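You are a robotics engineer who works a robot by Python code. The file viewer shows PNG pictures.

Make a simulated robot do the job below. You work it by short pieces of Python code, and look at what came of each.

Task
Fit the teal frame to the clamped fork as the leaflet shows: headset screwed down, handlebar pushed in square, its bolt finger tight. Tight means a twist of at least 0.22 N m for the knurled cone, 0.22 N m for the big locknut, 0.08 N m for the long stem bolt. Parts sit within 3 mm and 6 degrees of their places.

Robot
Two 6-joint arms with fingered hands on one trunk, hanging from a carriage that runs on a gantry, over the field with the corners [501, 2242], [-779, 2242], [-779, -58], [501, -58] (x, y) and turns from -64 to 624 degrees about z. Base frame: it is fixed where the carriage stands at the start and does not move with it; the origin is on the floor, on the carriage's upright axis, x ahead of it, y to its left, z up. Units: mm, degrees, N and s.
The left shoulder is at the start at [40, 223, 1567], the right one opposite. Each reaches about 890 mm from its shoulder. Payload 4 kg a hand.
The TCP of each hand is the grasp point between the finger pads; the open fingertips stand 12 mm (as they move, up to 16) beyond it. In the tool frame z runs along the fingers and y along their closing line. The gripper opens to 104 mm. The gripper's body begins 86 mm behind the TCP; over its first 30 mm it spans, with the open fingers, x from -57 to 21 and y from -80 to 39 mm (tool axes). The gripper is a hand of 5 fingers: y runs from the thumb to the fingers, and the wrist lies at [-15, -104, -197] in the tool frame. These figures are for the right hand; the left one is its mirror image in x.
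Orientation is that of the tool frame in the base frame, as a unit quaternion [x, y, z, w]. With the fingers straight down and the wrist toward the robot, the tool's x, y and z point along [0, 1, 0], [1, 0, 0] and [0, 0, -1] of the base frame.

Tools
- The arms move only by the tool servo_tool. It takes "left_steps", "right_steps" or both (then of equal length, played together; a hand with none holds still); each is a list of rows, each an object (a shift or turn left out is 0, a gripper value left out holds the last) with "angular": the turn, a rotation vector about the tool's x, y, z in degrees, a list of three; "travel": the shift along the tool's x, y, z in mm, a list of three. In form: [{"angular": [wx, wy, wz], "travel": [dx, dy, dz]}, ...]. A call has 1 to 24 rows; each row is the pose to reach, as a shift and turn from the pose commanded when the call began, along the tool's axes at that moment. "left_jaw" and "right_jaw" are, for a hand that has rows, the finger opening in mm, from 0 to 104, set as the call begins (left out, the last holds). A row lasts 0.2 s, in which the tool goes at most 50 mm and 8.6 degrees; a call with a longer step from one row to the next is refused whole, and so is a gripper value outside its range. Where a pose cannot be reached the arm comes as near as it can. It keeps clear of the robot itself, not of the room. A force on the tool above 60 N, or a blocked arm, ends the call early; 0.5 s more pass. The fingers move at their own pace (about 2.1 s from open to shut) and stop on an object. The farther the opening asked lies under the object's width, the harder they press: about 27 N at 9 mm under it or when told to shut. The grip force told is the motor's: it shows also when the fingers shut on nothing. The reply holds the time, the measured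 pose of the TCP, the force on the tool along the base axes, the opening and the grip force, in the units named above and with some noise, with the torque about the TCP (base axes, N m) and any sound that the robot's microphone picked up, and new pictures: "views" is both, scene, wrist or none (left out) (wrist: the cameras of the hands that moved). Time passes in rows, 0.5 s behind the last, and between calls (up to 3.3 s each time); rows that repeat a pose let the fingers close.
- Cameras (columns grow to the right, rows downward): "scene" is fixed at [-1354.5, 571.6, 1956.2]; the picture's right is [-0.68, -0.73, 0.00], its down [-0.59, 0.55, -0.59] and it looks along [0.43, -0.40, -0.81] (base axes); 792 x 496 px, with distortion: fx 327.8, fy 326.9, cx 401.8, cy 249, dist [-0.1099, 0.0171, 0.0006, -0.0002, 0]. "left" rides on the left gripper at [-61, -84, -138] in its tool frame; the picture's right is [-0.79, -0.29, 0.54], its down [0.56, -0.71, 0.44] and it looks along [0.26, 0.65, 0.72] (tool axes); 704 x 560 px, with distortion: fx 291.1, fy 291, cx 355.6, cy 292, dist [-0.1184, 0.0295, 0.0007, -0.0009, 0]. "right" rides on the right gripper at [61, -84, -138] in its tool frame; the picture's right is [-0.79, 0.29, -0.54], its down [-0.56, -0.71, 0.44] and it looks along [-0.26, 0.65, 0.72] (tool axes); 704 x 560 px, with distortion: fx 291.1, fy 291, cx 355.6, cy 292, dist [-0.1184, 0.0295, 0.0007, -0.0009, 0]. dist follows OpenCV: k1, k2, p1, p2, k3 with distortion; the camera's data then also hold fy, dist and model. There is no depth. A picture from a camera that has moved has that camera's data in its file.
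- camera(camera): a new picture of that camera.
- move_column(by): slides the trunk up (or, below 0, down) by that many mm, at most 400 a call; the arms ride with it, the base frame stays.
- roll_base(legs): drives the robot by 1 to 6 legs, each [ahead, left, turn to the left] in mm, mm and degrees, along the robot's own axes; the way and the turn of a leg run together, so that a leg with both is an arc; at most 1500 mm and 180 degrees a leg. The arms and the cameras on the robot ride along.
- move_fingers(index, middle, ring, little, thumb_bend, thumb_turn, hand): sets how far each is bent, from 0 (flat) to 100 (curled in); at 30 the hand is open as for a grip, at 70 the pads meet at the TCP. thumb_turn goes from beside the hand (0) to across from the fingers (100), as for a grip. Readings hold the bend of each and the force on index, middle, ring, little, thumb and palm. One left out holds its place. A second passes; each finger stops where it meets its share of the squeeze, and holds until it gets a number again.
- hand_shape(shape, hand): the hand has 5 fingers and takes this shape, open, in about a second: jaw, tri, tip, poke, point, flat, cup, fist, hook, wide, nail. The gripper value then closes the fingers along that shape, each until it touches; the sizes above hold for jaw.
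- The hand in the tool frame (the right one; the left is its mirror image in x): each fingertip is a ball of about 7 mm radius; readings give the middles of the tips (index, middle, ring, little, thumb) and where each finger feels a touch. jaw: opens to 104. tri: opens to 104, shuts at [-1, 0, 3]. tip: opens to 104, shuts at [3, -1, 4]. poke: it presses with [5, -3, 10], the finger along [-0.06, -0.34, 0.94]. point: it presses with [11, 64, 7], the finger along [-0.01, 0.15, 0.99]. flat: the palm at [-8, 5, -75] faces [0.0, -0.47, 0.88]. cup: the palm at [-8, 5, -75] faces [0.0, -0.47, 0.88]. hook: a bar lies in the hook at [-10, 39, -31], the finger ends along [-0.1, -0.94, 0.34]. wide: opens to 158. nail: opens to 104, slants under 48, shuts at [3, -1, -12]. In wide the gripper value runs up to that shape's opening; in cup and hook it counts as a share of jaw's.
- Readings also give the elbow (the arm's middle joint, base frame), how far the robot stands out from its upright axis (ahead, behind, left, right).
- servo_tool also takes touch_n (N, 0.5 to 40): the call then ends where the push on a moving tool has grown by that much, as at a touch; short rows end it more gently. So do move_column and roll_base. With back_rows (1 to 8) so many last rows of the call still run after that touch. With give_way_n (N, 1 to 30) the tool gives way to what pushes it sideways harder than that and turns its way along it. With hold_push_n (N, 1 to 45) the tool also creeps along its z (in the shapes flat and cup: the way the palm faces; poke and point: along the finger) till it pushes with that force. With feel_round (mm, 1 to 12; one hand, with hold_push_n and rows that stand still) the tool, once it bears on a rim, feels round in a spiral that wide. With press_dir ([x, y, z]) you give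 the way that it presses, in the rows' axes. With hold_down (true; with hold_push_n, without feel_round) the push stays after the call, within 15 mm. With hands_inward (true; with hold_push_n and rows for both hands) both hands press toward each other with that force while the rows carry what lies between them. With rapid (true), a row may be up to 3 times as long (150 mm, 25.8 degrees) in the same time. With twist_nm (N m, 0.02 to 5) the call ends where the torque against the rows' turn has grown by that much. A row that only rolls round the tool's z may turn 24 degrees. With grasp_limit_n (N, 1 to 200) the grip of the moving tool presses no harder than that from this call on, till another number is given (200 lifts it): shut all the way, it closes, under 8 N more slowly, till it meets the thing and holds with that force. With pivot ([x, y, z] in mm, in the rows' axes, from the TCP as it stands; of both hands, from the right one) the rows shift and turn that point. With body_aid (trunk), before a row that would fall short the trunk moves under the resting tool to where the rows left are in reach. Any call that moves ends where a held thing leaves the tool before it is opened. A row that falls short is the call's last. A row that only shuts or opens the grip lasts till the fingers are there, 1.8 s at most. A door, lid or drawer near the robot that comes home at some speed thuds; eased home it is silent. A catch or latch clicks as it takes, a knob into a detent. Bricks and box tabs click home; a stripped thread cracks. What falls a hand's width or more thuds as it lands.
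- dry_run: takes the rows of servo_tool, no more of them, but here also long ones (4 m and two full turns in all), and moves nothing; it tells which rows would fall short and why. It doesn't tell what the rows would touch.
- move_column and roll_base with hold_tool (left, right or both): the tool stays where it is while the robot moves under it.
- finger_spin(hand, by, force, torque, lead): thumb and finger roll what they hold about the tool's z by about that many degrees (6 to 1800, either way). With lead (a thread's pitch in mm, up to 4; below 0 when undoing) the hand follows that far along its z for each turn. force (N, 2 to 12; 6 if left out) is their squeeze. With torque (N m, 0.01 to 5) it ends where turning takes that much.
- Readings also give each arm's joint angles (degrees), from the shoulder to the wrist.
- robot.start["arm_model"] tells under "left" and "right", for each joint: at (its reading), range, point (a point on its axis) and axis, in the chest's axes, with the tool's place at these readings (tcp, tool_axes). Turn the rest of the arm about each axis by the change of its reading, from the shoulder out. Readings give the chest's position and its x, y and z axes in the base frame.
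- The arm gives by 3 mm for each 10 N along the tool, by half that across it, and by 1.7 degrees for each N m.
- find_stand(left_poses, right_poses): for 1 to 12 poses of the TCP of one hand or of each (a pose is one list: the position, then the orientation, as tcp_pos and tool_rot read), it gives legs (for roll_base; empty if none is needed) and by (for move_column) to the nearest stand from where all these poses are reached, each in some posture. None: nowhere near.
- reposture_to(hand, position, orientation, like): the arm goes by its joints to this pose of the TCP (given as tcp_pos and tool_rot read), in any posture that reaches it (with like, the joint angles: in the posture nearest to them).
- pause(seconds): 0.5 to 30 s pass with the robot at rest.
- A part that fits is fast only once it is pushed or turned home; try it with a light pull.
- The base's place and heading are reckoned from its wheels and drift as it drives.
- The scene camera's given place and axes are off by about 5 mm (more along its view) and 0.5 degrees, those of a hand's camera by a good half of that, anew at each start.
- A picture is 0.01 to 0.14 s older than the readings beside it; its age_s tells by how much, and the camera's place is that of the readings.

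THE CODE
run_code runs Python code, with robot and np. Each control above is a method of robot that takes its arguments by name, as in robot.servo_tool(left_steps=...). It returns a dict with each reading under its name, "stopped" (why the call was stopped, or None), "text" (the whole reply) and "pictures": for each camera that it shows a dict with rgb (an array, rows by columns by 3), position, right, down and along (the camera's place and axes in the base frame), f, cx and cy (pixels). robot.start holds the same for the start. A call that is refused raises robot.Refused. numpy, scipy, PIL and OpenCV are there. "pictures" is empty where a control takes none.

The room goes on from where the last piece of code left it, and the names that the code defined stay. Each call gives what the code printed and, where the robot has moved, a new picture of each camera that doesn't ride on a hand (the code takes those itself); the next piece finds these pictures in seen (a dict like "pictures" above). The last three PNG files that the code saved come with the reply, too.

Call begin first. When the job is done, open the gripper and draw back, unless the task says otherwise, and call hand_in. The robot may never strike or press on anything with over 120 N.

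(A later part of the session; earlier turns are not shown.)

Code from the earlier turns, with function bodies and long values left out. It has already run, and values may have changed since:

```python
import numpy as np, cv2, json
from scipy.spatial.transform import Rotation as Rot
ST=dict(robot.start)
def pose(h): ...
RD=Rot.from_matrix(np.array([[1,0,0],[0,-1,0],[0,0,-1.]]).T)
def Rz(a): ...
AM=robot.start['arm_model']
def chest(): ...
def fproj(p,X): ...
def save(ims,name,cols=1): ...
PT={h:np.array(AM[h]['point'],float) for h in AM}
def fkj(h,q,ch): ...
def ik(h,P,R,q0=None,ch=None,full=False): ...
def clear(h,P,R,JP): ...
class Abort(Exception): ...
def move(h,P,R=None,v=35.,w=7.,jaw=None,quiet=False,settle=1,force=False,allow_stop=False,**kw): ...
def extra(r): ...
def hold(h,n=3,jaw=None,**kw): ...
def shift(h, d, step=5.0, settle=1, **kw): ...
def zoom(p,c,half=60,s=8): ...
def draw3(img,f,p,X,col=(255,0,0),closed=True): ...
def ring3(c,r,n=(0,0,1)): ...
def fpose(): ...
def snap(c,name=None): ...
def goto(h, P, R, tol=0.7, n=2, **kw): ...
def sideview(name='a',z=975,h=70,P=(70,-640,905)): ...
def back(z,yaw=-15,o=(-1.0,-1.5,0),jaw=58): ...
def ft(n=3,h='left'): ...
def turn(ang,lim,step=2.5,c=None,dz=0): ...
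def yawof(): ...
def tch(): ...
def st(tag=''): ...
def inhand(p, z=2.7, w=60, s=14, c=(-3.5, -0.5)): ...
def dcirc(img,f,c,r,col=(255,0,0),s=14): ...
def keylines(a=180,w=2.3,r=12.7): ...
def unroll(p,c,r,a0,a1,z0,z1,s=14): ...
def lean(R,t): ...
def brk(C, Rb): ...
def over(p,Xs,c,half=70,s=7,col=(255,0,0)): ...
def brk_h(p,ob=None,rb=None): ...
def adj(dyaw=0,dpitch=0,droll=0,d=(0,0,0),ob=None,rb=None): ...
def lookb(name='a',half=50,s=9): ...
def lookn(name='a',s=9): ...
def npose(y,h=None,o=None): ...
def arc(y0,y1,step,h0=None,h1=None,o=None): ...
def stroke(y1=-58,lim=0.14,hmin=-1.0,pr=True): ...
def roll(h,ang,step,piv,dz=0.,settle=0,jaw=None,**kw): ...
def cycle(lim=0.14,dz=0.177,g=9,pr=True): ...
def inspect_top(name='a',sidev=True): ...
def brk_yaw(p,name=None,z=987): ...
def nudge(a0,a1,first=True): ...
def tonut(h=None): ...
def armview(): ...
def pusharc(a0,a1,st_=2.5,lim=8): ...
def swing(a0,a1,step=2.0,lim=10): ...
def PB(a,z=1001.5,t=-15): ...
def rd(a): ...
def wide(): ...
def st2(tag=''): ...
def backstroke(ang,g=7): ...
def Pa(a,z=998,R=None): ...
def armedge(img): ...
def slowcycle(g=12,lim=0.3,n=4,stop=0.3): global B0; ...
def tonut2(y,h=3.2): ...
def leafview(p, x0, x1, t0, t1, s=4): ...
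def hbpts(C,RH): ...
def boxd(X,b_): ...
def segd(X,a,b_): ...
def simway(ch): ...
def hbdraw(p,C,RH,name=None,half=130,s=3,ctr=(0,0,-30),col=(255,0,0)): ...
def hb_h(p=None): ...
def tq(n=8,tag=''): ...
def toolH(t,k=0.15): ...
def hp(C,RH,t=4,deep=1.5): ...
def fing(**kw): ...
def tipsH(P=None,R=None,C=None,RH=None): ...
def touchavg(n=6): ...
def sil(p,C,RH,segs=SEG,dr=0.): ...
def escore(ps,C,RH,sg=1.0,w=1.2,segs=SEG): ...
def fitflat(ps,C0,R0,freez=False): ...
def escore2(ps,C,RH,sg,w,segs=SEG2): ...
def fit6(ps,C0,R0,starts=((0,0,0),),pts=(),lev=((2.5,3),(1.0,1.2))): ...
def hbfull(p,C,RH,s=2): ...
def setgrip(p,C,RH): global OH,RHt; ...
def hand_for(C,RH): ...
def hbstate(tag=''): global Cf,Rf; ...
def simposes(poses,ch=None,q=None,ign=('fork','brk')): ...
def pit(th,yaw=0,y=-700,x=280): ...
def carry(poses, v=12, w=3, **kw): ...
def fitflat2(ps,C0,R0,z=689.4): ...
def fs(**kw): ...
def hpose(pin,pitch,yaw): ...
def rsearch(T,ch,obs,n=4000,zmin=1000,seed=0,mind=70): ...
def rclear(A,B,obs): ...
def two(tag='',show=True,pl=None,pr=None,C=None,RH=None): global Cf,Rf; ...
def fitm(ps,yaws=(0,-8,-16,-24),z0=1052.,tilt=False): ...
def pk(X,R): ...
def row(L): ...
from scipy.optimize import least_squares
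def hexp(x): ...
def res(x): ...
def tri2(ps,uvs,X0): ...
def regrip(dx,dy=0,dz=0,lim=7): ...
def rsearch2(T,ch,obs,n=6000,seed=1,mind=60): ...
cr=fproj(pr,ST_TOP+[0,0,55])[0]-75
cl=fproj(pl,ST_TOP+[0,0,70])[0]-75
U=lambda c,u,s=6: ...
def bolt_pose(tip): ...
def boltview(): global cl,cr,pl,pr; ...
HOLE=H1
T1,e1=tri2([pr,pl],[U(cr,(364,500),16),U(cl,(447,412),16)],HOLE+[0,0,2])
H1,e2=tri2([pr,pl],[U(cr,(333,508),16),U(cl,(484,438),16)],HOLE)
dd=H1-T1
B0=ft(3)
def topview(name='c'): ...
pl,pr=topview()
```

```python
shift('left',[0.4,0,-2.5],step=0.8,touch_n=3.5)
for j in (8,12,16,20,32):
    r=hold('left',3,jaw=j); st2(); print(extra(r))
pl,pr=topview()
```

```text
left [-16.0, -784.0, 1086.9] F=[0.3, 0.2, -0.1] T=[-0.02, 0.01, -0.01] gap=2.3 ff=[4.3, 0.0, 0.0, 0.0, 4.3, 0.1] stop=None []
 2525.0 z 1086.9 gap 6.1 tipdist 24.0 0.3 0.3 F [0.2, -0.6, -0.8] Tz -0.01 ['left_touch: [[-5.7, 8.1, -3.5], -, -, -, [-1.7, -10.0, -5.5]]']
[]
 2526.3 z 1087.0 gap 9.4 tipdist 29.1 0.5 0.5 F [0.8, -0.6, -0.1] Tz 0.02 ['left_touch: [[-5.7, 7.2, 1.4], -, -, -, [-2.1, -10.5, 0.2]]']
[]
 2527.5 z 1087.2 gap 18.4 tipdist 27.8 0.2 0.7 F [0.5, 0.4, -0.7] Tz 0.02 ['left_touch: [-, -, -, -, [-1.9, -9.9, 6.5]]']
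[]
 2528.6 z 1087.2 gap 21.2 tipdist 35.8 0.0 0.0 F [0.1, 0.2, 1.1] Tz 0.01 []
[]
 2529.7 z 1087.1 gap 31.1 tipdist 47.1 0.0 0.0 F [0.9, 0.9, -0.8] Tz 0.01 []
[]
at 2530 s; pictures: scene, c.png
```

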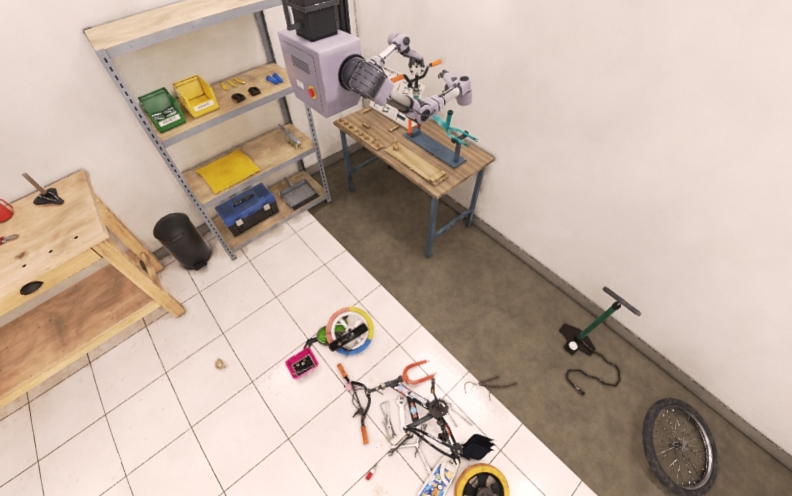

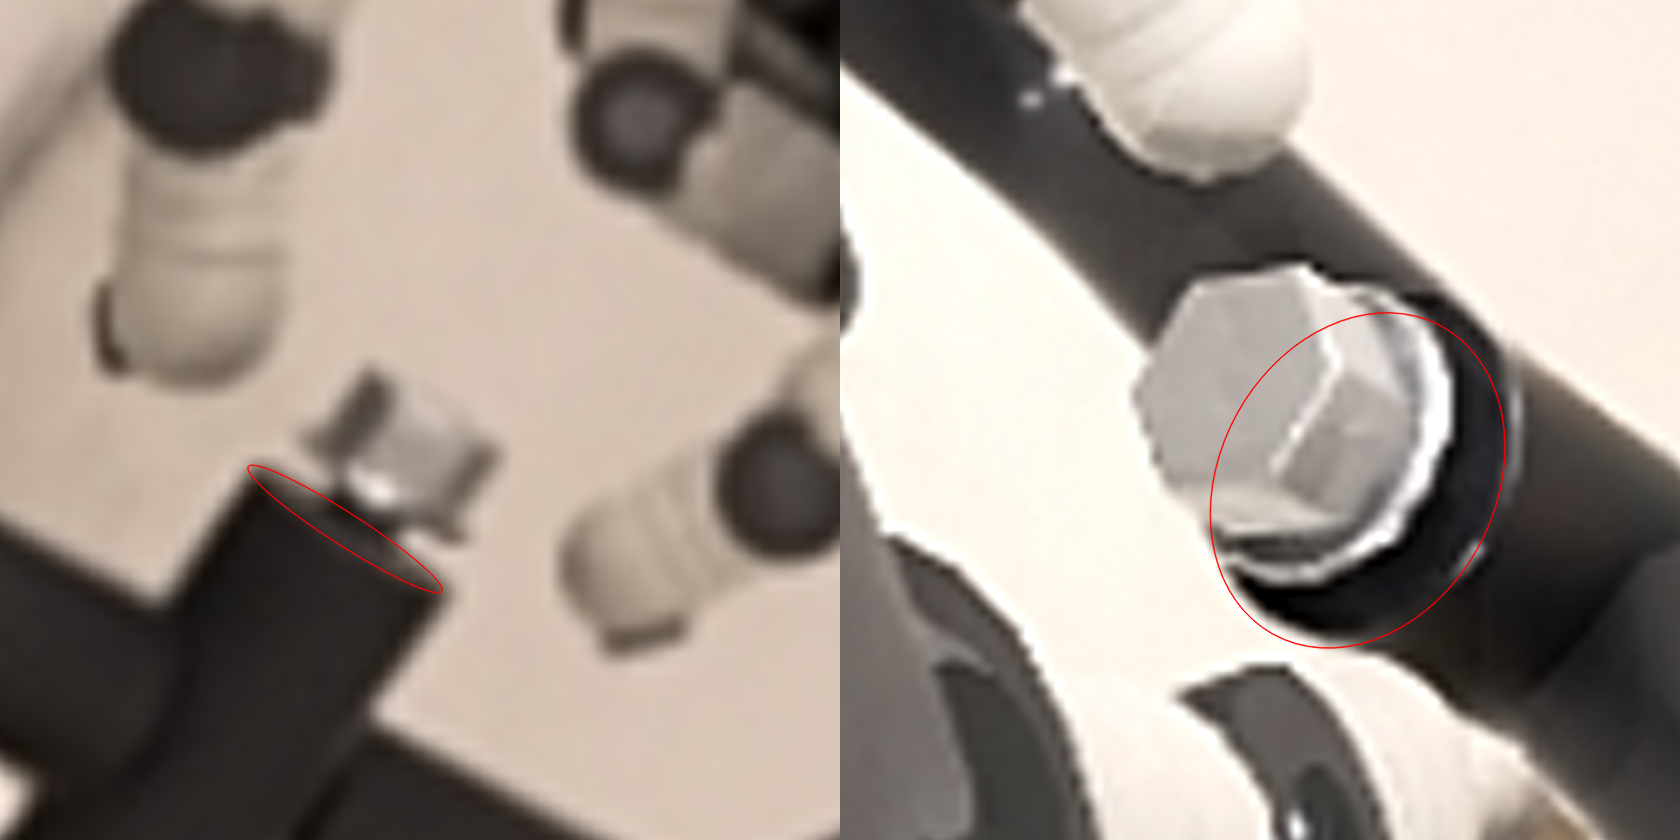

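```python
cR=fproj(pr,HOLE+[0,0,12])[0]-30; cL=fproj(pl,HOLE+[0,0,10])[0]-42
HT,e=tri2([pr,pl],[U(cR,(435,407),14),U(cL,(396,379),10)],HOLE+[0,0,13]); print(HT,e)
S2,e=tri2([pr,pl],[U(cR,(345,538),14),U(cL,(530,460),10)],HOLE); print(S2,e)
uv=U(cL,[(457,264),(498,362),(433,475),(338,497),(292,395),(358,280)],10)
def hexfit(p,uv,z):
    def res(x):
        q=fproj(p,hexp([x[0],x[1],z,x[2],7.4])); D=np.linalg.norm(q[None]-uv[:,None],axis=2); return (q[D.argmin(1)]-uv).ravel()
    b=min((least_squares(res,[HOLE[0],HOLE[1],a]) for a in (0,20,40)),key=lambda r:r.cost); return b.x[:2],b.x[2]%60,np.sqrt(2*b.cost/12)
print(hexfit(pl,uv,HT[2]))
ON_=np.array([-4.0,-0.7,3.5])
for yw in (25,15,5,-5,-30,-55,-65,-75):
    R_=Rz(yw)*RD; P_=HT-[0,0,2]-R_.apply(ON_); q,e,JP=ik('left',P_,R_,None,None,True); print(yw,q.round(0),round(e,1),clear('left',P_,R_,JP))
```

```text
[ -19.6 -782.8 1088.7] 0.049287184060504814
[ -19.6 -782.9 1074.3] 0.10712980348696824
(array([ -19.6, -783. ]), np.float64(14.083555985250895), np.float64(0.45614107831017153))
25 [ 49.  -9.   0.  55. -25. -72.  31.] 0.0 (np.float64(77.02467873806728), 'bar')
15 [ 48.  -8.   0.  58. -17. -71.  20.] 0.0 (np.float64(73.59516820423167), 'bar')
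5 [ 48.  -6.   0.  60.  -9. -71.   8.] 0.0 (np.float64(72.2951145698469), 'bar')
-5 [ 49.  -4.   0.  60.  -1. -72.  -3.] 0.0 (np.float64(73.48964570055281), 'bar')
-30 [ 54.   1.   0.  54.  19. -75. -30.] 0.0 (np.float64(81.68186516236801), 'bar')
-55 [ 68.   4.   0.  27.  33. -76. -61.] 0.0 (np.float64(83.79737588505223), 'bar')
-65 [ 77.   4.   0.  10.  36. -74. -75.] 16.0 (np.float64(87.48503657545086), 'bar')
-75 [ 81.   4.   0.   3.  37. -77. -85.] 29.1 (np.float64(92.48726733713626), 'bar')
at 2530 s; pictures: none, as the robot has not moved
```

```python
AX=np.array([-19.6,-782.9]); BS=dict(tot=0.,top=1088.7)
def bpose(yw,dz=-2.5):
    R_=Rz(yw)*RD; return np.r_[AX,BS['top']+dz]-R_.apply(ON_),R_
hold('left',2,jaw=26)
move('left',*bpose(-31),v=3,w=2,touch_n=3); goto('left',*bpose(-31))
B0=ft(4)
p0=snap('left')
hold('left',8,jaw=0,grasp_limit_n=7); st2(); touchavg(3); print((ft(3)-B0).round(3).tolist())
pl,pr=topview('b')
r=roll('left',23,4,ON_,dz=0.08,settle=1,twist_nm=0.1); st2(); print(r['stopped'],extra(r),(ft(3)-B0).round(3).tolist())
pl,pr=topview('c')
```

```text
Traceback (most recent call last):
  File "code24", line 45, in move
    em,q2,worst,q=check(h,P,R)
                  ~~~~~^^^^^^^
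  File "code24", line 40, in check
    q,e,JP=ik(h,p,Ri,q,ch,True); worst=min(worst,clear(h,p,Ri,JP)); q2=min(q2,q[1]); em=max(em,e)
           ~~^^^^^^^^^^^^^^^^^^
  File "code24", line 16, in ik
    p,Rm,JP,JA=fkj(h,q,ch)
               ~~~^^^^^^^^
  File "code24", line 8, in fkj
    p=PT[h][i]; P.append(Rm@p+t); A.append(Rm@AX[h][i])
                                              ~~^^^
IndexError: only integers, slices (`:`), ellipsis (`...`), numpy.newaxis (`None`) and integer or boolean arrays are valid indices
at 2531 s; pictures: scene
```

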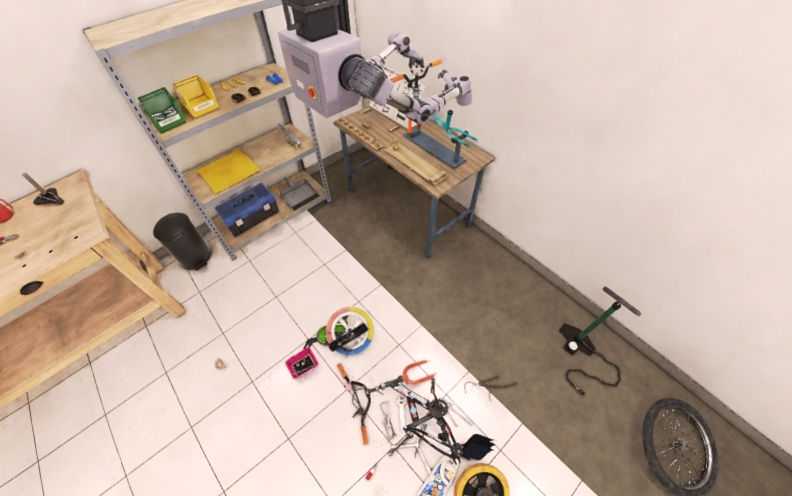

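```python
print(AM['left'].keys()); print(PT['left'][:2], np.array(AM['left']['point'])[:2])
BAX=np.array([-19.6,-782.9])
AX={h:np.array(AM[h]['axis'],float) for h in ('left','right')}
for h in AX: AX[h]/=np.maximum(np.linalg.norm(AX[h],axis=1,keepdims=True),1e-9)
for h in AX:
    o=fkj(h,np.array(ST[h+'_joint angles'],float),chest()); print(o[0],pose(h)[0],np.degrees((Rot.from_matrix(o[1]).inv()*pose(h)[1]).magnitude()))
def bpose(yw,dz=-2.5):
    R_=Rz(yw)*RD; return np.r_[BAX,BS['top']+dz]-R_.apply(ON_),R_
print(ik('left',*bpose(-30)))
```

```text
dict_keys(['at', 'range', 'point', 'axis', 'slides', 'tcp', 'tool_axes'])
[[ 40.  152.4   0. ]
 [ 40.  223.    0. ]] [[ 40.  152.4   0. ]
 [ 40.  223.    0. ]]
[ -14.5 -784.7 1089.6] [ -16.1 -784.1 1087.1] 0.05728391638884583
[-241.8 -749.9 1116.7] [-243.8 -750.8 1116.1] 0.14918709661442273
(array([ 53.6,   0.7,   0. ,  54. ,  18.8, -75.4, -29.9]), 0.0012988072267650197)
at 2531 s; pictures: none, as the robot has not moved
```

```python
move('left',*bpose(-31),v=3,w=2,touch_n=3); goto('left',*bpose(-31))
B0=ft(4)
p0=snap('left')
hold('left',8,jaw=0,grasp_limit_n=7); st2(); touchavg(3); print((ft(3)-B0).round(3).tolist())
pl,pr=topview('b')
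r=roll('left',23,4,ON_,dz=0.08,settle=1,twist_nm=0.1); st2(); print(r['stopped'],extra(r),(ft(3)-B0).round(3).tolist())
pl,pr=topview('c')
```

```text
left at [ -16.8 -786.1 1090.9] err 1.3mm 0.4deg F=[-0.3, -0.4, 0.0] gap=26.0 stop=None []
goto [ -16.8 -786.5 1090. ] err [ 0.3  1.  -0.3] 0.37
 2537.9 z 1089.4 gap 7.9 tipdist 23.7 6.2 6.3 F [0.1, 0.6, -0.3] Tz 0.0 ['left_touch: [[-5.2, 5.4, 5.5], -, -, -, [-0.9, -7.0, 2.8]]']
touch [[-4.9, 4.9, 5.3], [nan, nan, nan], [nan, nan, nan], [nan, nan, nan], [-1.2, -6.9, 3.0]] tips [[-6.0, 9.9, 3.9], [27.4, -5.0, -65.0], [0.2, -12.9, 2.5]] [6.2, 0.0, 0.0, 0.0, 6.4, 0.0]
[-0.092, 0.958, -0.208, -0.018, 0.016, 0.008]
 2542.6 z 1089.8 gap 7.9 tipdist 23.7 7.1 6.7 F [0.0, 0.5, 0.4] Tz -0.02 ['left_touch: [[-5.1, 5.0, 4.7], -, -, -, [-0.5, -7.0, 3.2]]']
None [] [-0.258, 0.858, 0.192, -0.001, -0.004, 0.024]
at 2544 s; pictures: scene, b.png, c.png
```

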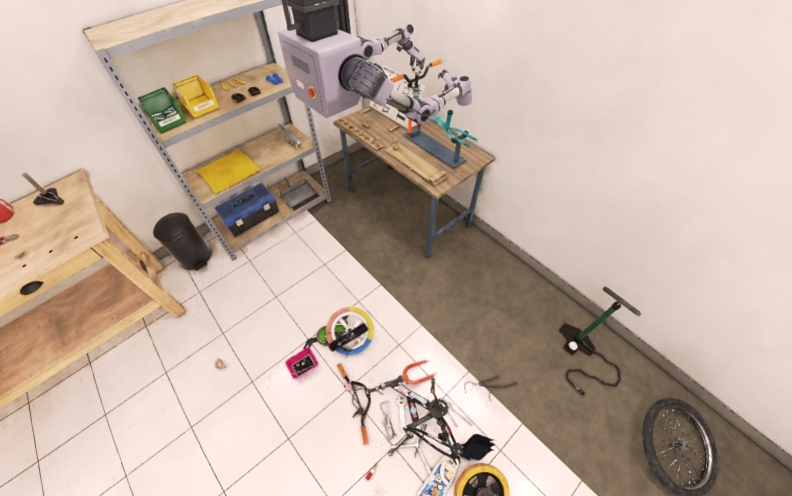

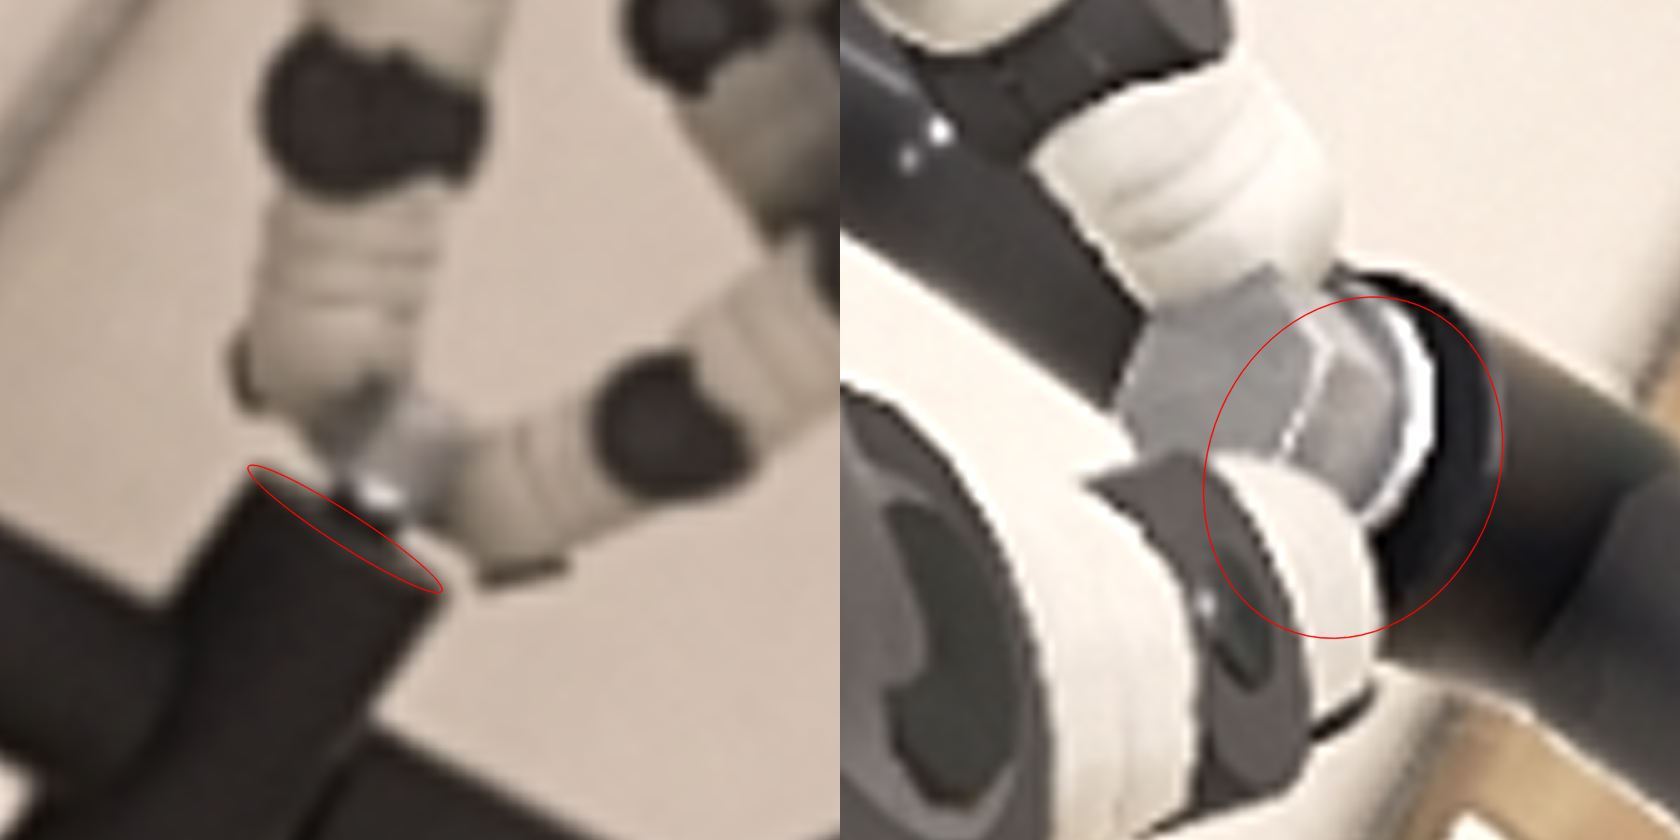

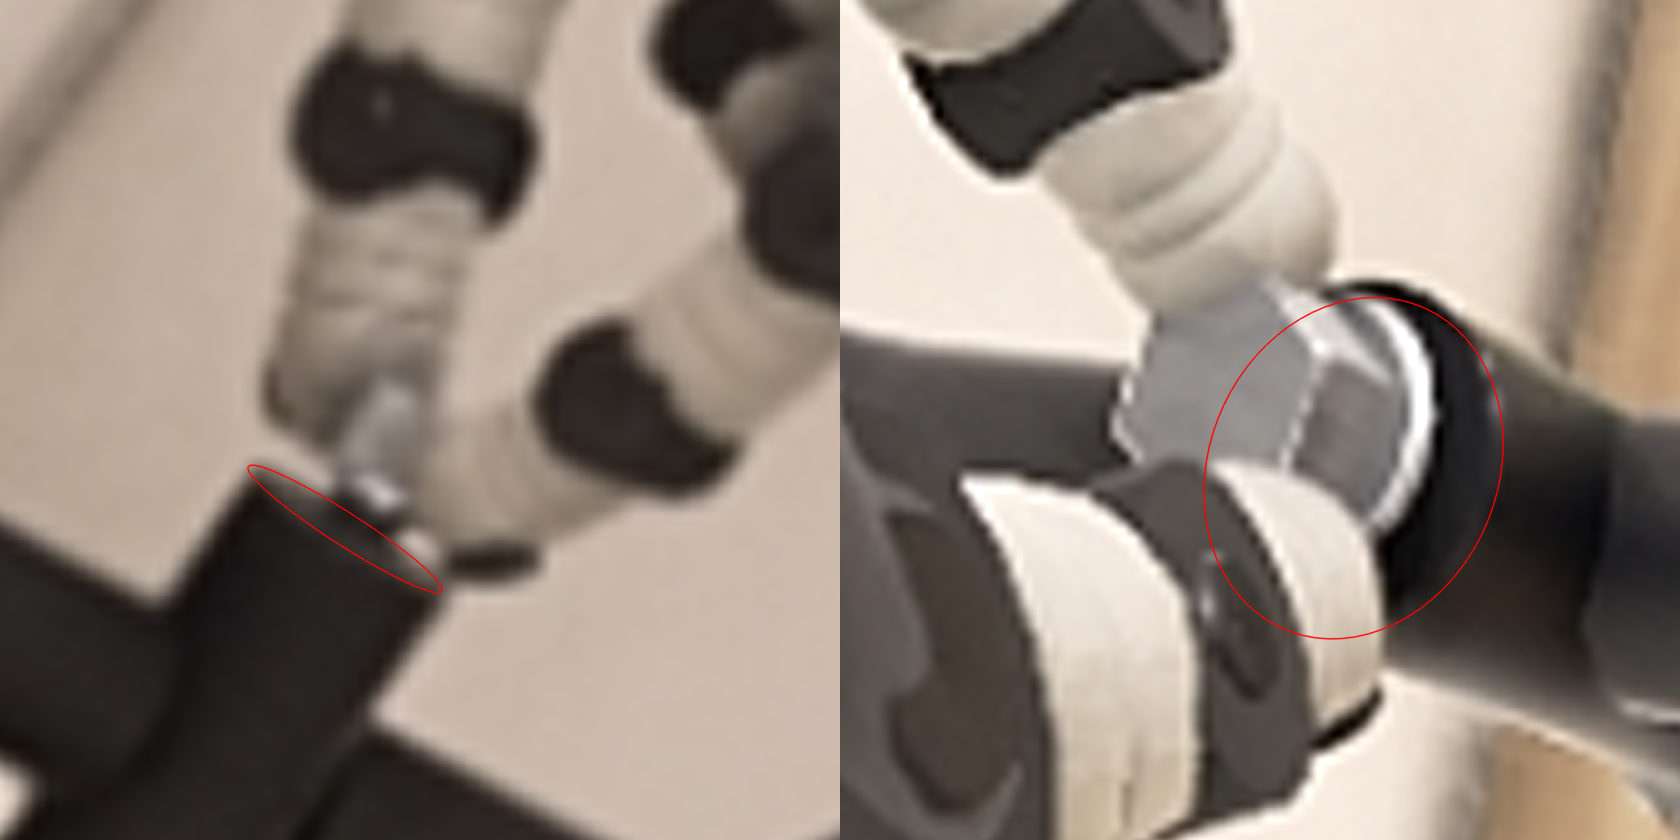

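```python
BS['tot']=23.
def bback():
    hold('left',2,jaw=25); r2=roll('left',yawof()-6,8,ON_,settle=1) if abs(yawof()+54)>3 else roll('left',-60,8,ON_,settle=1)
    if extra(r2) or r2['stopped']: print('back',extra(r2)); raise Abort('back')
def bcycle(g=7,lim=0.1,dz=0.21):
    r=hold('left',7,jaw=0,grasp_limit_n=g); y0=yawof(); T0=np.array(ST['left_fingertips']); f0=r['left_finger forces']
    r=roll('left',60,6,ON_,dz=dz,settle=2,twist_nm=lim); y=yawof(); BS['tot']+=y0-y; BS['top']-=dz*(y0-y)/60
    T=np.array(ST['left_fingertips']); P,R=pose('left')
    print('tot %.0f yaw %.0f'%(BS['tot'],y),'off',(P+R.apply(ON_)-np.r_[BAX,BS['top']]).round(1).tolist(),'F',r['left_mean force'],'Tz',r['left_wrist_torque'][2],'tipdist %.1f %.1f'%(np.linalg.norm(T0[0]-T0[4]),np.linalg.norm(T[0]-T[4])),f0[0],r['left_finger forces'][0],r['left_finger forces'][4],r['stopped'] and 'STOP',[l for l in extra(r) if 'stopped' not in l])
    bback(); return r
def bview():
    pl=snap('left'); pr=snap('right')
    i1,f=zoom(pr,cR+30,20,11); i2,f=zoom(pl,fproj(pl,np.r_[BAX,1084])[0],27,8); i2=cv2.resize(i2,(440,440))
    o=pr['rgb'].astype(float); m=(o[...,0]>1.6*o[...,2])&(o[...,0]>1.35*o[...,1])&(o[...,0]>120); m[260:]=0; m[:,230:]=0; ys,xs=np.nonzero(m)
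    print('near grip px %.1f %.1f'%(xs.mean(),ys.mean()))
    return np.vstack([i1,i2])
bback(); VW=[bview()]
for k in range(2):
    for i in range(3):
        r=bcycle()
        if r['stopped']: break
    VW.append(bview())
    if r['stopped']: break
save(VW,'c',len(VW))
```

```text
near grip px 145.5 212.5
tot 83 yaw -54 off [-0.6, -0.2, -2.5] F [-0.85, -0.1, 0.25] Tz -0.02 tipdist 25.0 23.5 6.4 7.6 6.4 None []
tot 143 yaw -54 off [-0.6, 0.8, -1.6] F [-1.77, 1.84, 0.24] Tz -0.01 tipdist 24.7 24.7 7.0 8.0 6.7 None []
tot 203 yaw -54 off [-0.8, 0.7, -2.7] F [-1.18, 1.95, 1.92] Tz 0.05 tipdist 24.1 22.6 4.4 8.5 7.1 None []
near grip px 145.3 212.4
tot 262 yaw -54 off [0.2, -0.4, -2.4] F [0.48, 2.6, 0.71] Tz 0.01 tipdist 24.1 24.1 5.3 7.0 7.3 None []
tot 323 yaw -54 off [0.9, 0.7, -2.3] F [-1.2, 3.05, 0.68] Tz 0.02 tipdist 23.8 23.5 6.7 7.9 7.4 None []
tot 383 yaw -54 off [-1.0, 1.1, -2.2] F [-1.64, 3.11, 0.28] Tz 0.02 tipdist 23.3 23.3 5.6 6.9 6.4 None []
near grip px 145.3 212.4
at 2600 s; pictures: scene, c.png
```

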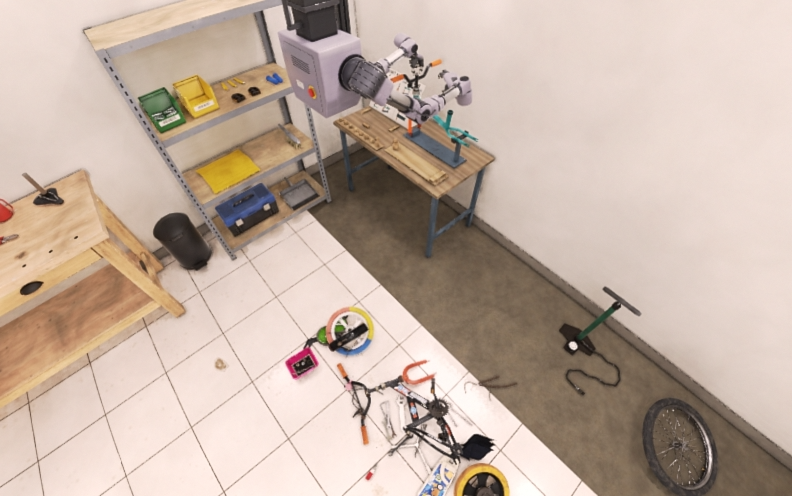

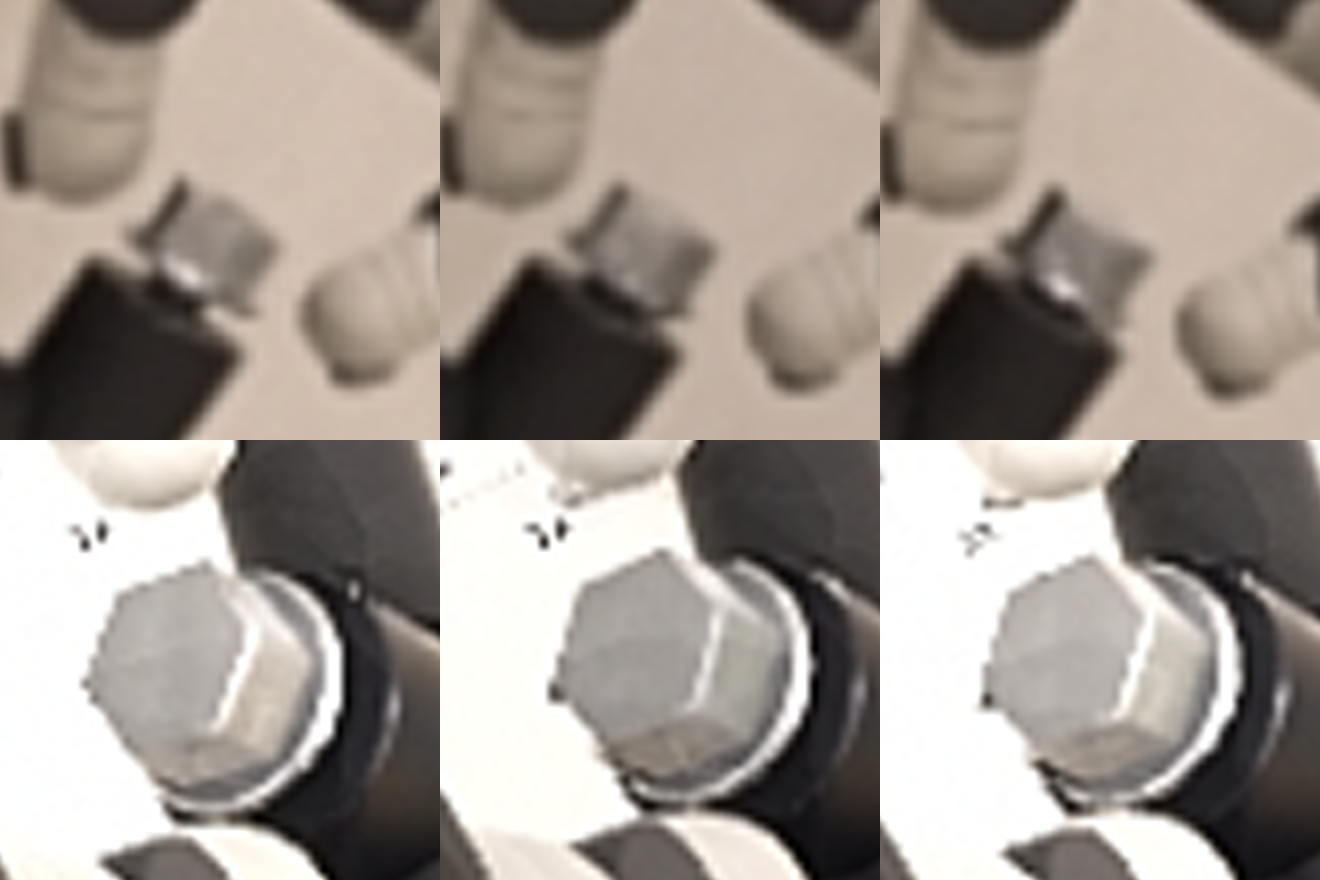

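```python
shift('left',[-0.3,0.5,0],step=0.3)
VW=[]
for k in range(3):
    for i in range(3):
        r=bcycle()
        if r['stopped']: break
    VW.append(bview())
    if r['stopped']: break
save(VW,'c',len(VW))
```

```text
left [-16.3, -783.0, 1088.5] F=[-0.2, -0.3, 0.2] T=[0.03, 0.01, 0.02] gap=25.1 ff=[0.0, 0.0, 0.0, 0.0, 0.0, 0.0] stop=None []
tot 443 yaw -54 off [-0.1, 0.5, -2.9] F [-0.91, -0.91, -0.35] Tz 0.01 tipdist 23.8 25.4 8.0 4.7 3.5 None []
tot 503 yaw -54 off [-0.1, 1.7, -3.4] F [-0.48, 0.2, 0.44] Tz 0.02 tipdist 23.2 22.8 7.2 6.9 6.2 None []
tot 563 yaw -54 off [0.9, 0.6, -2.2] F [0.78, 2.22, 0.52] Tz 0.03 tipdist 22.4 22.9 6.5 6.2 6.8 None []
near grip px 145.3 212.5
tot 623 yaw -54 off [-0.5, 1.5, -3.8] F [-0.49, 0.56, 0.84] Tz 0.0 tipdist 23.0 24.3 6.6 6.8 5.8 None []
tot 683 yaw -54 off [0.7, 0.6, -1.9] F [-0.67, -0.3, 0.14] Tz 0.0 tipdist 23.0 24.2 7.0 7.0 6.3 None []
tot 743 yaw -54 off [-0.5, 1.3, -2.6] F [-1.48, 1.03, 0.47] Tz 0.05 tipdist 23.6 23.8 6.8 7.2 5.9 None []
near grip px 145.6 212.6
tot 803 yaw -54 off [-1.1, 0.2, -2.6] F [-0.58, 0.45, 1.27] Tz 0.04 tipdist 23.1 22.6 7.8 7.3 6.5 None []
tot 863 yaw -54 off [0.7, 1.5, -4.9] F [1.13, 0.89, 1.89] Tz -0.01 tipdist 24.6 23.9 5.5 4.9 6.4 None []
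tot 923 yaw -54 off [-1.6, -0.3, -1.4] F [-1.28, -0.1, 1.07] Tz 0.01 tipdist 22.4 22.3 8.5 8.4 7.4 None []
near grip px 145.6 212.6
at 2679 s; pictures: scene, c.png
```

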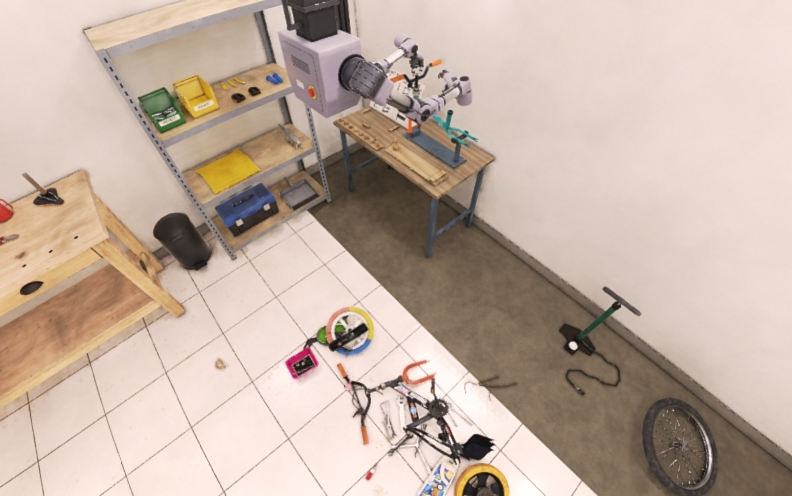

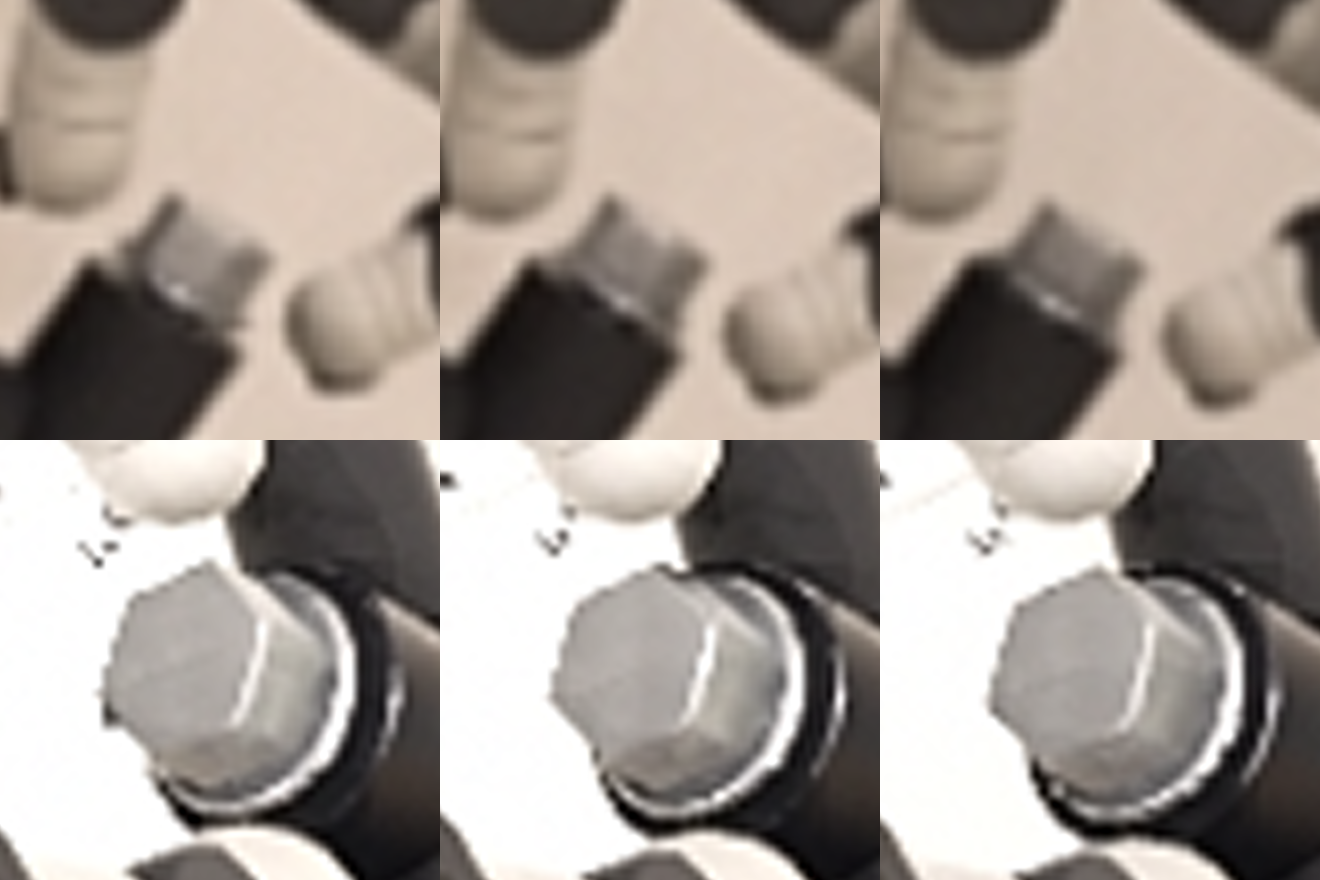

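```python
def btq(n=3):
    d=ft(n)-B0; P=pose('left')[0]; return d[5]+np.cross((P-np.r_[BAX,P[2]])/1000,d[:3])[2],d
def bcycle2(g=9,lim=0.1,dz=0.15):
    r=hold('left',7,jaw=0,grasp_limit_n=g); y0=yawof()
    r=roll('left',60,5,ON_,dz=dz,settle=1,twist_nm=lim); stp=r['stopped']; ex=[l for l in extra(r) if 'stopped' not in l]
    t,d=btq(3); y=yawof(); BS['tot']+=y0-y; BS['top']-=0.21*(y0-y)/60; T=np.array(ST['left_fingertips'])
    print('tot %.0f yaw %.0f z %.1f T %.3f'%(BS['tot'],y,pose('left')[0][2],t),'F',d[:3].round(1).tolist(),'tipdist %.1f'%np.linalg.norm(T[0]-T[4]),ST['left_finger forces'][0],ST['left_finger forces'][4],stp and 'STOP',ex,tch())
    bback(); return t,stp
B0=ft(8); print(B0.round(3).tolist()); VW=[]
for i in range(8):
    t,stp=bcycle2()
    if i%2==1 or stp or t>0.045: VW.append(bview())
    if stp or t>0.045: break
save(VW,'c',len(VW))
```

```text
[-0.088, -0.362, 0.062, 0.006, -0.012, -0.001]
tot 983 yaw -54 z 1086.2 T 0.017 F [-0.9, -1.5, -0.3] tipdist 23.7 6.3 4.7 None [] ['left_touch: [[-4.8, 5.1, 5.9], -, -, -, [-0.4, -7.9, 3.0]]']
tot 1043 yaw -54 z 1086.4 T 0.004 F [0.3, 1.4, 1.1] tipdist 22.0 8.7 8.8 None [] ['left_touch: [[-5.1, 5.8, 3.8], -, -, -, [-0.6, -6.9, 2.7]]']
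near grip px 145.3 212.5
tot 1103 yaw -54 z 1084.8 T 0.083 F [-0.9, 7.3, 3.4] tipdist 24.6 6.8 10.5 None [] ['left_touch: [[-3.6, 6.8, 5.6], -, -, -, [-0.2, -8.7, 3.5]]']
near grip px 145.6 212.6
at 2716 s; pictures: scene, c.png
```

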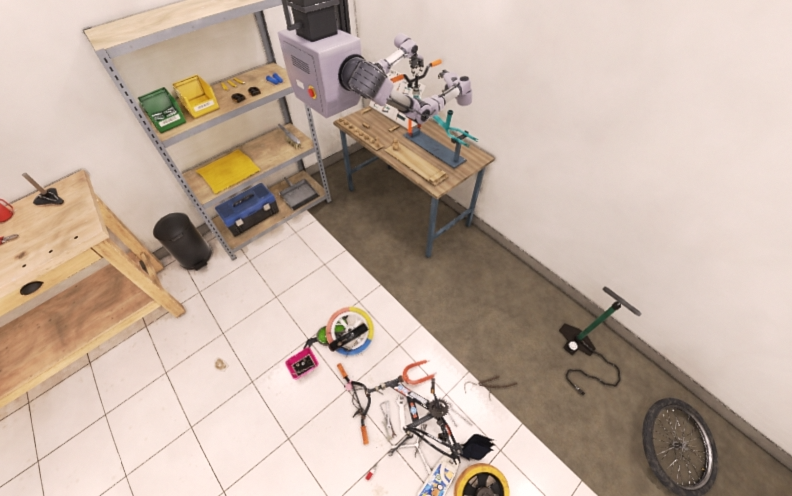

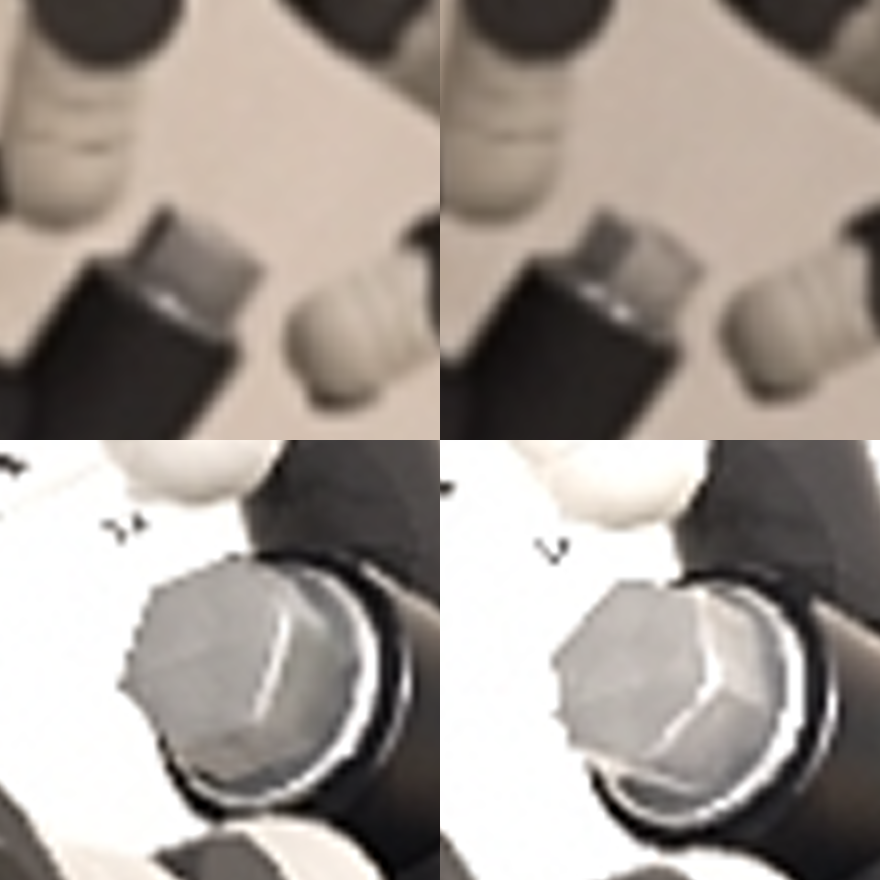

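```python
def hexview(name='c',ang=None):
    global pl,cL
    pl=snap('left'); c=fproj(pl,np.r_[BAX,1083])[0]; cL=c-25; img,f=zoom(pl,c,25,16)
    if ang is not None: draw3(img,f,pl,hexp([BAX[0],BAX[1],1084.7,ang,7.4]))
    if name: save([img],name)
    return img
hexview()
```

```text
at 2716 s; pictures: c.png
```

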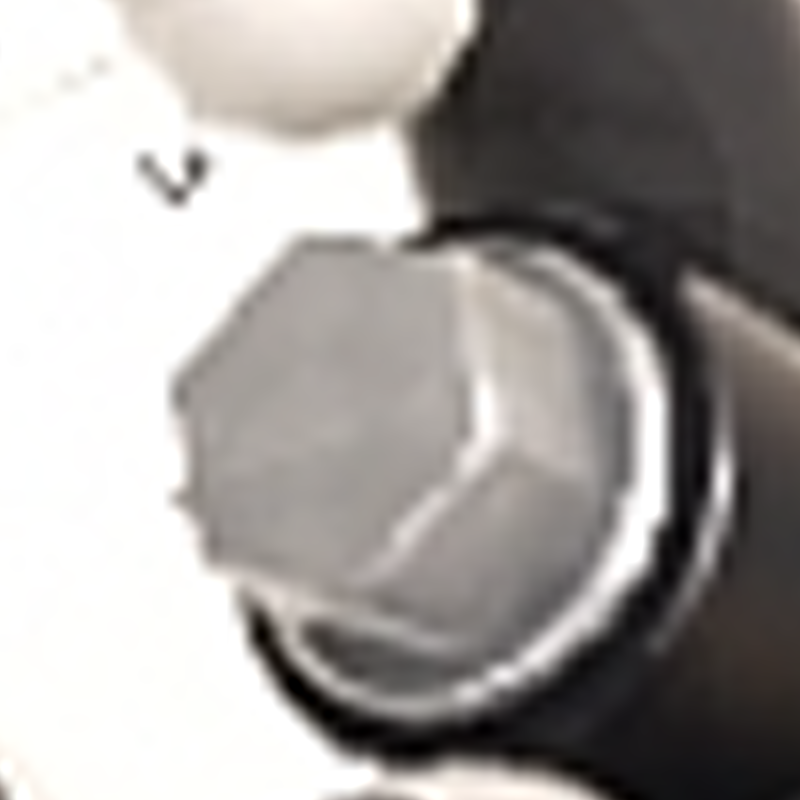

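```python
uv=U(cL,[(303,232),(468,252),(495,440),(368,595),(200,562),(168,395)],16)
c_,ang,e=hexfit(pl,uv,1084.7); print(c_,ang,e,yawof())
yw=ang-45-4
while yw>6: yw-=60
while yw<-54: yw+=60
print('start yaw',yw)
BS['top']=1084.7
P,R=pose('left'); print('now off',(P+R.apply(ON_)-np.r_[BAX,BS['top']]).round(1))
roll('left',yawof()-yw,6,ON_,settle=1)
goto('left',*bpose(yw,-1.5))
B0=ft(8)
hold('left',8,jaw=0,grasp_limit_n=18); st2(); touchavg(2); t,d=btq(4); print('%.3f'%t,d.round(2).tolist())
pl,pr=topview('c')
```

```text
[ -17.7 -782.8] 27.088783119725505 0.35166377409196453 5.837148111598982
start yaw -21.911216880274495
now off [ 0.3  1.3 -2.1]
goto [ -15.5 -784.7 1086.7] err [-0.7 -0.3  0. ] 0.12
 2725.6 z 1085.5 gap 5.5 tipdist 21.6 17.7 16.9 F [-0.6, 0.2, -0.6] Tz 0.06 ['left_touch: [[-5.3, 4.8, 4.2], -, -, -, [-0.1, -7.3, 3.5]]']
touch [[-4.7, 4.6, 3.6], [nan, nan, nan], [nan, nan, nan], [nan, nan, nan], [0.0, -7.2, 2.8]] tips [[-5.8, 8.7, 4.3], [26.4, -4.5, -65.6], [1.3, -11.7, 3.0]] [17.7, 0.1, 0.1, 0.0, 17.0, 0.1]
0.042 [-0.88, -0.59, 0.1, -0.02, 0.0, 0.05]
at 2729 s; pictures: scene, c.png
```

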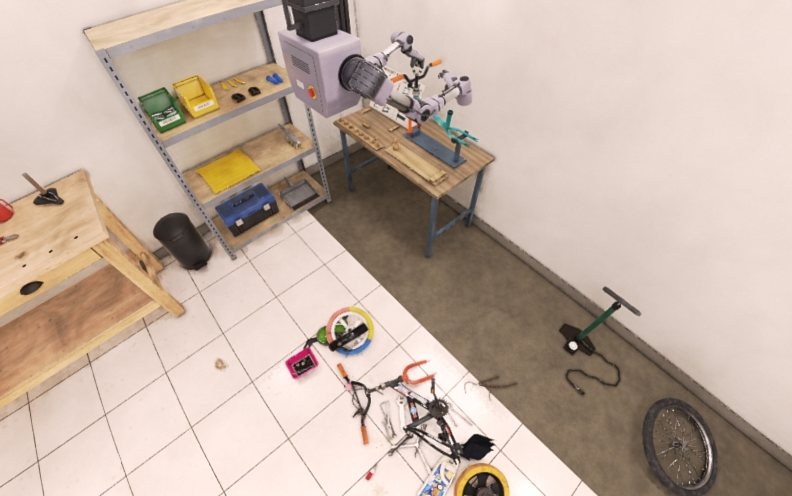

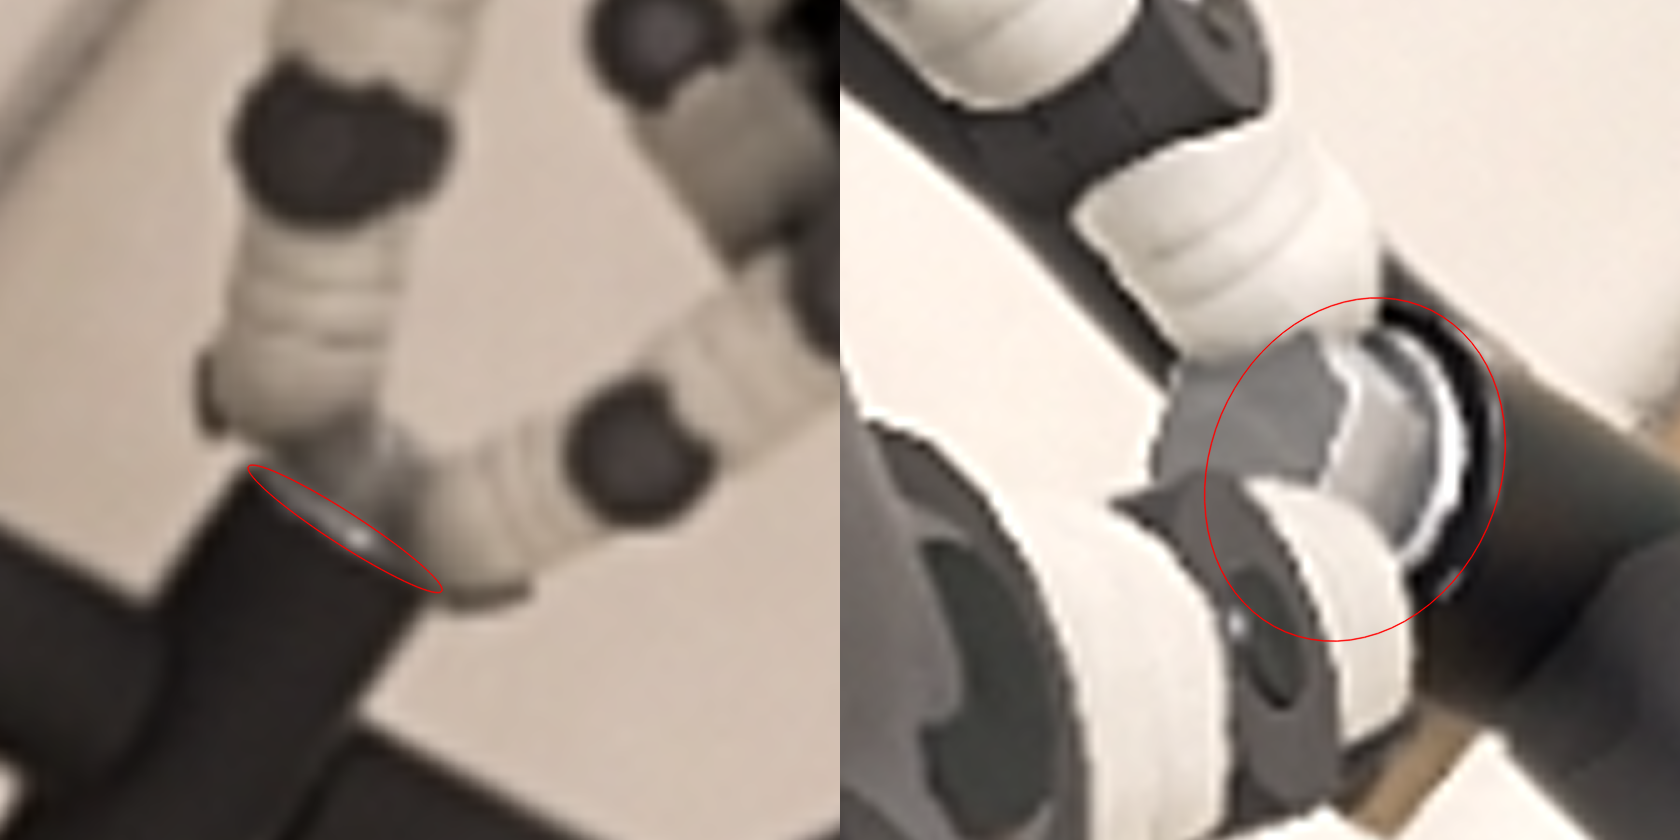

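```python
def grippx():
    pr=snap('right'); o=pr['rgb'].astype(float); m=(o[...,0]>1.6*o[...,2])&(o[...,0]>1.35*o[...,1])&(o[...,0]>120); m[260:]=0; m[:,230:]=0; ys,xs=np.nonzero(m); return np.array([xs.mean(),ys.mean()])
print('px per deg',fproj(pr,np.r_[BAX,1101]+Rz(-1).apply([0,160,0]))[0]-fproj(pr,np.r_[BAX,1101]+Rz(0).apply([0,160,0]))[0])
g0=grippx(); print(g0); ims=[]
for i in range(6):
    r=roll('left',5,1.5,ON_,settle=0); ex=extra(r); t,d=btq(5); T=np.array(ST['left_fingertips']); g=grippx()
    print('yaw %.1f T %.3f'%(yawof(),t),'F',d[:3].round(1).tolist(),'tipdist %.1f'%np.linalg.norm(T[0]-T[4]),ST['left_finger forces'][0],ST['left_finger forces'][4],'grip px',(g-g0).round(1),ex,tch())
    ims.append(cv2.resize(hexview(None),(500,500)))
    if t>0.145 or ex or np.linalg.norm(g-g0)>2: break
save(ims,'c',3)
```

```text
px per deg [ 0.2 -0.1]
[145.4 212.5]
yaw -26.7 T 0.074 F [1.1, 1.5, 0.8] tipdist 21.1 16.3 17.8 grip px [0.3 0.2] [] ['left_touch: [[-6.3, 3.5, 4.3], -, -, -, [-0.7, -8.6, 3.7]]']
yaw -31.3 T 0.104 F [0.3, -0.6, 0.4] tipdist 20.9 17.8 17.9 grip px [-0.   0.1] [] ['left_touch: [[-6.6, 4.9, 4.0], -, -, -, [0.1, -7.6, 3.1]]']
yaw -36.5 T 0.126 F [0.5, 0.3, -0.1] tipdist 22.8 18.2 18.9 grip px [0.2 0.2] [] ['left_touch: [[-6.1, 4.8, 4.2], -, -, -, [-0.7, -8.0, 3.9]]']
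yaw -41.7 T 0.154 F [0.9, 0.4, 0.1] tipdist 23.8 17.9 18.6 grip px [0.1 0.1] [] ['left_touch: [[-5.6, 4.1, 3.5], -, -, -, [-0.2, -7.6, 2.9]]']
at 2743 s; pictures: scene, c.png
```

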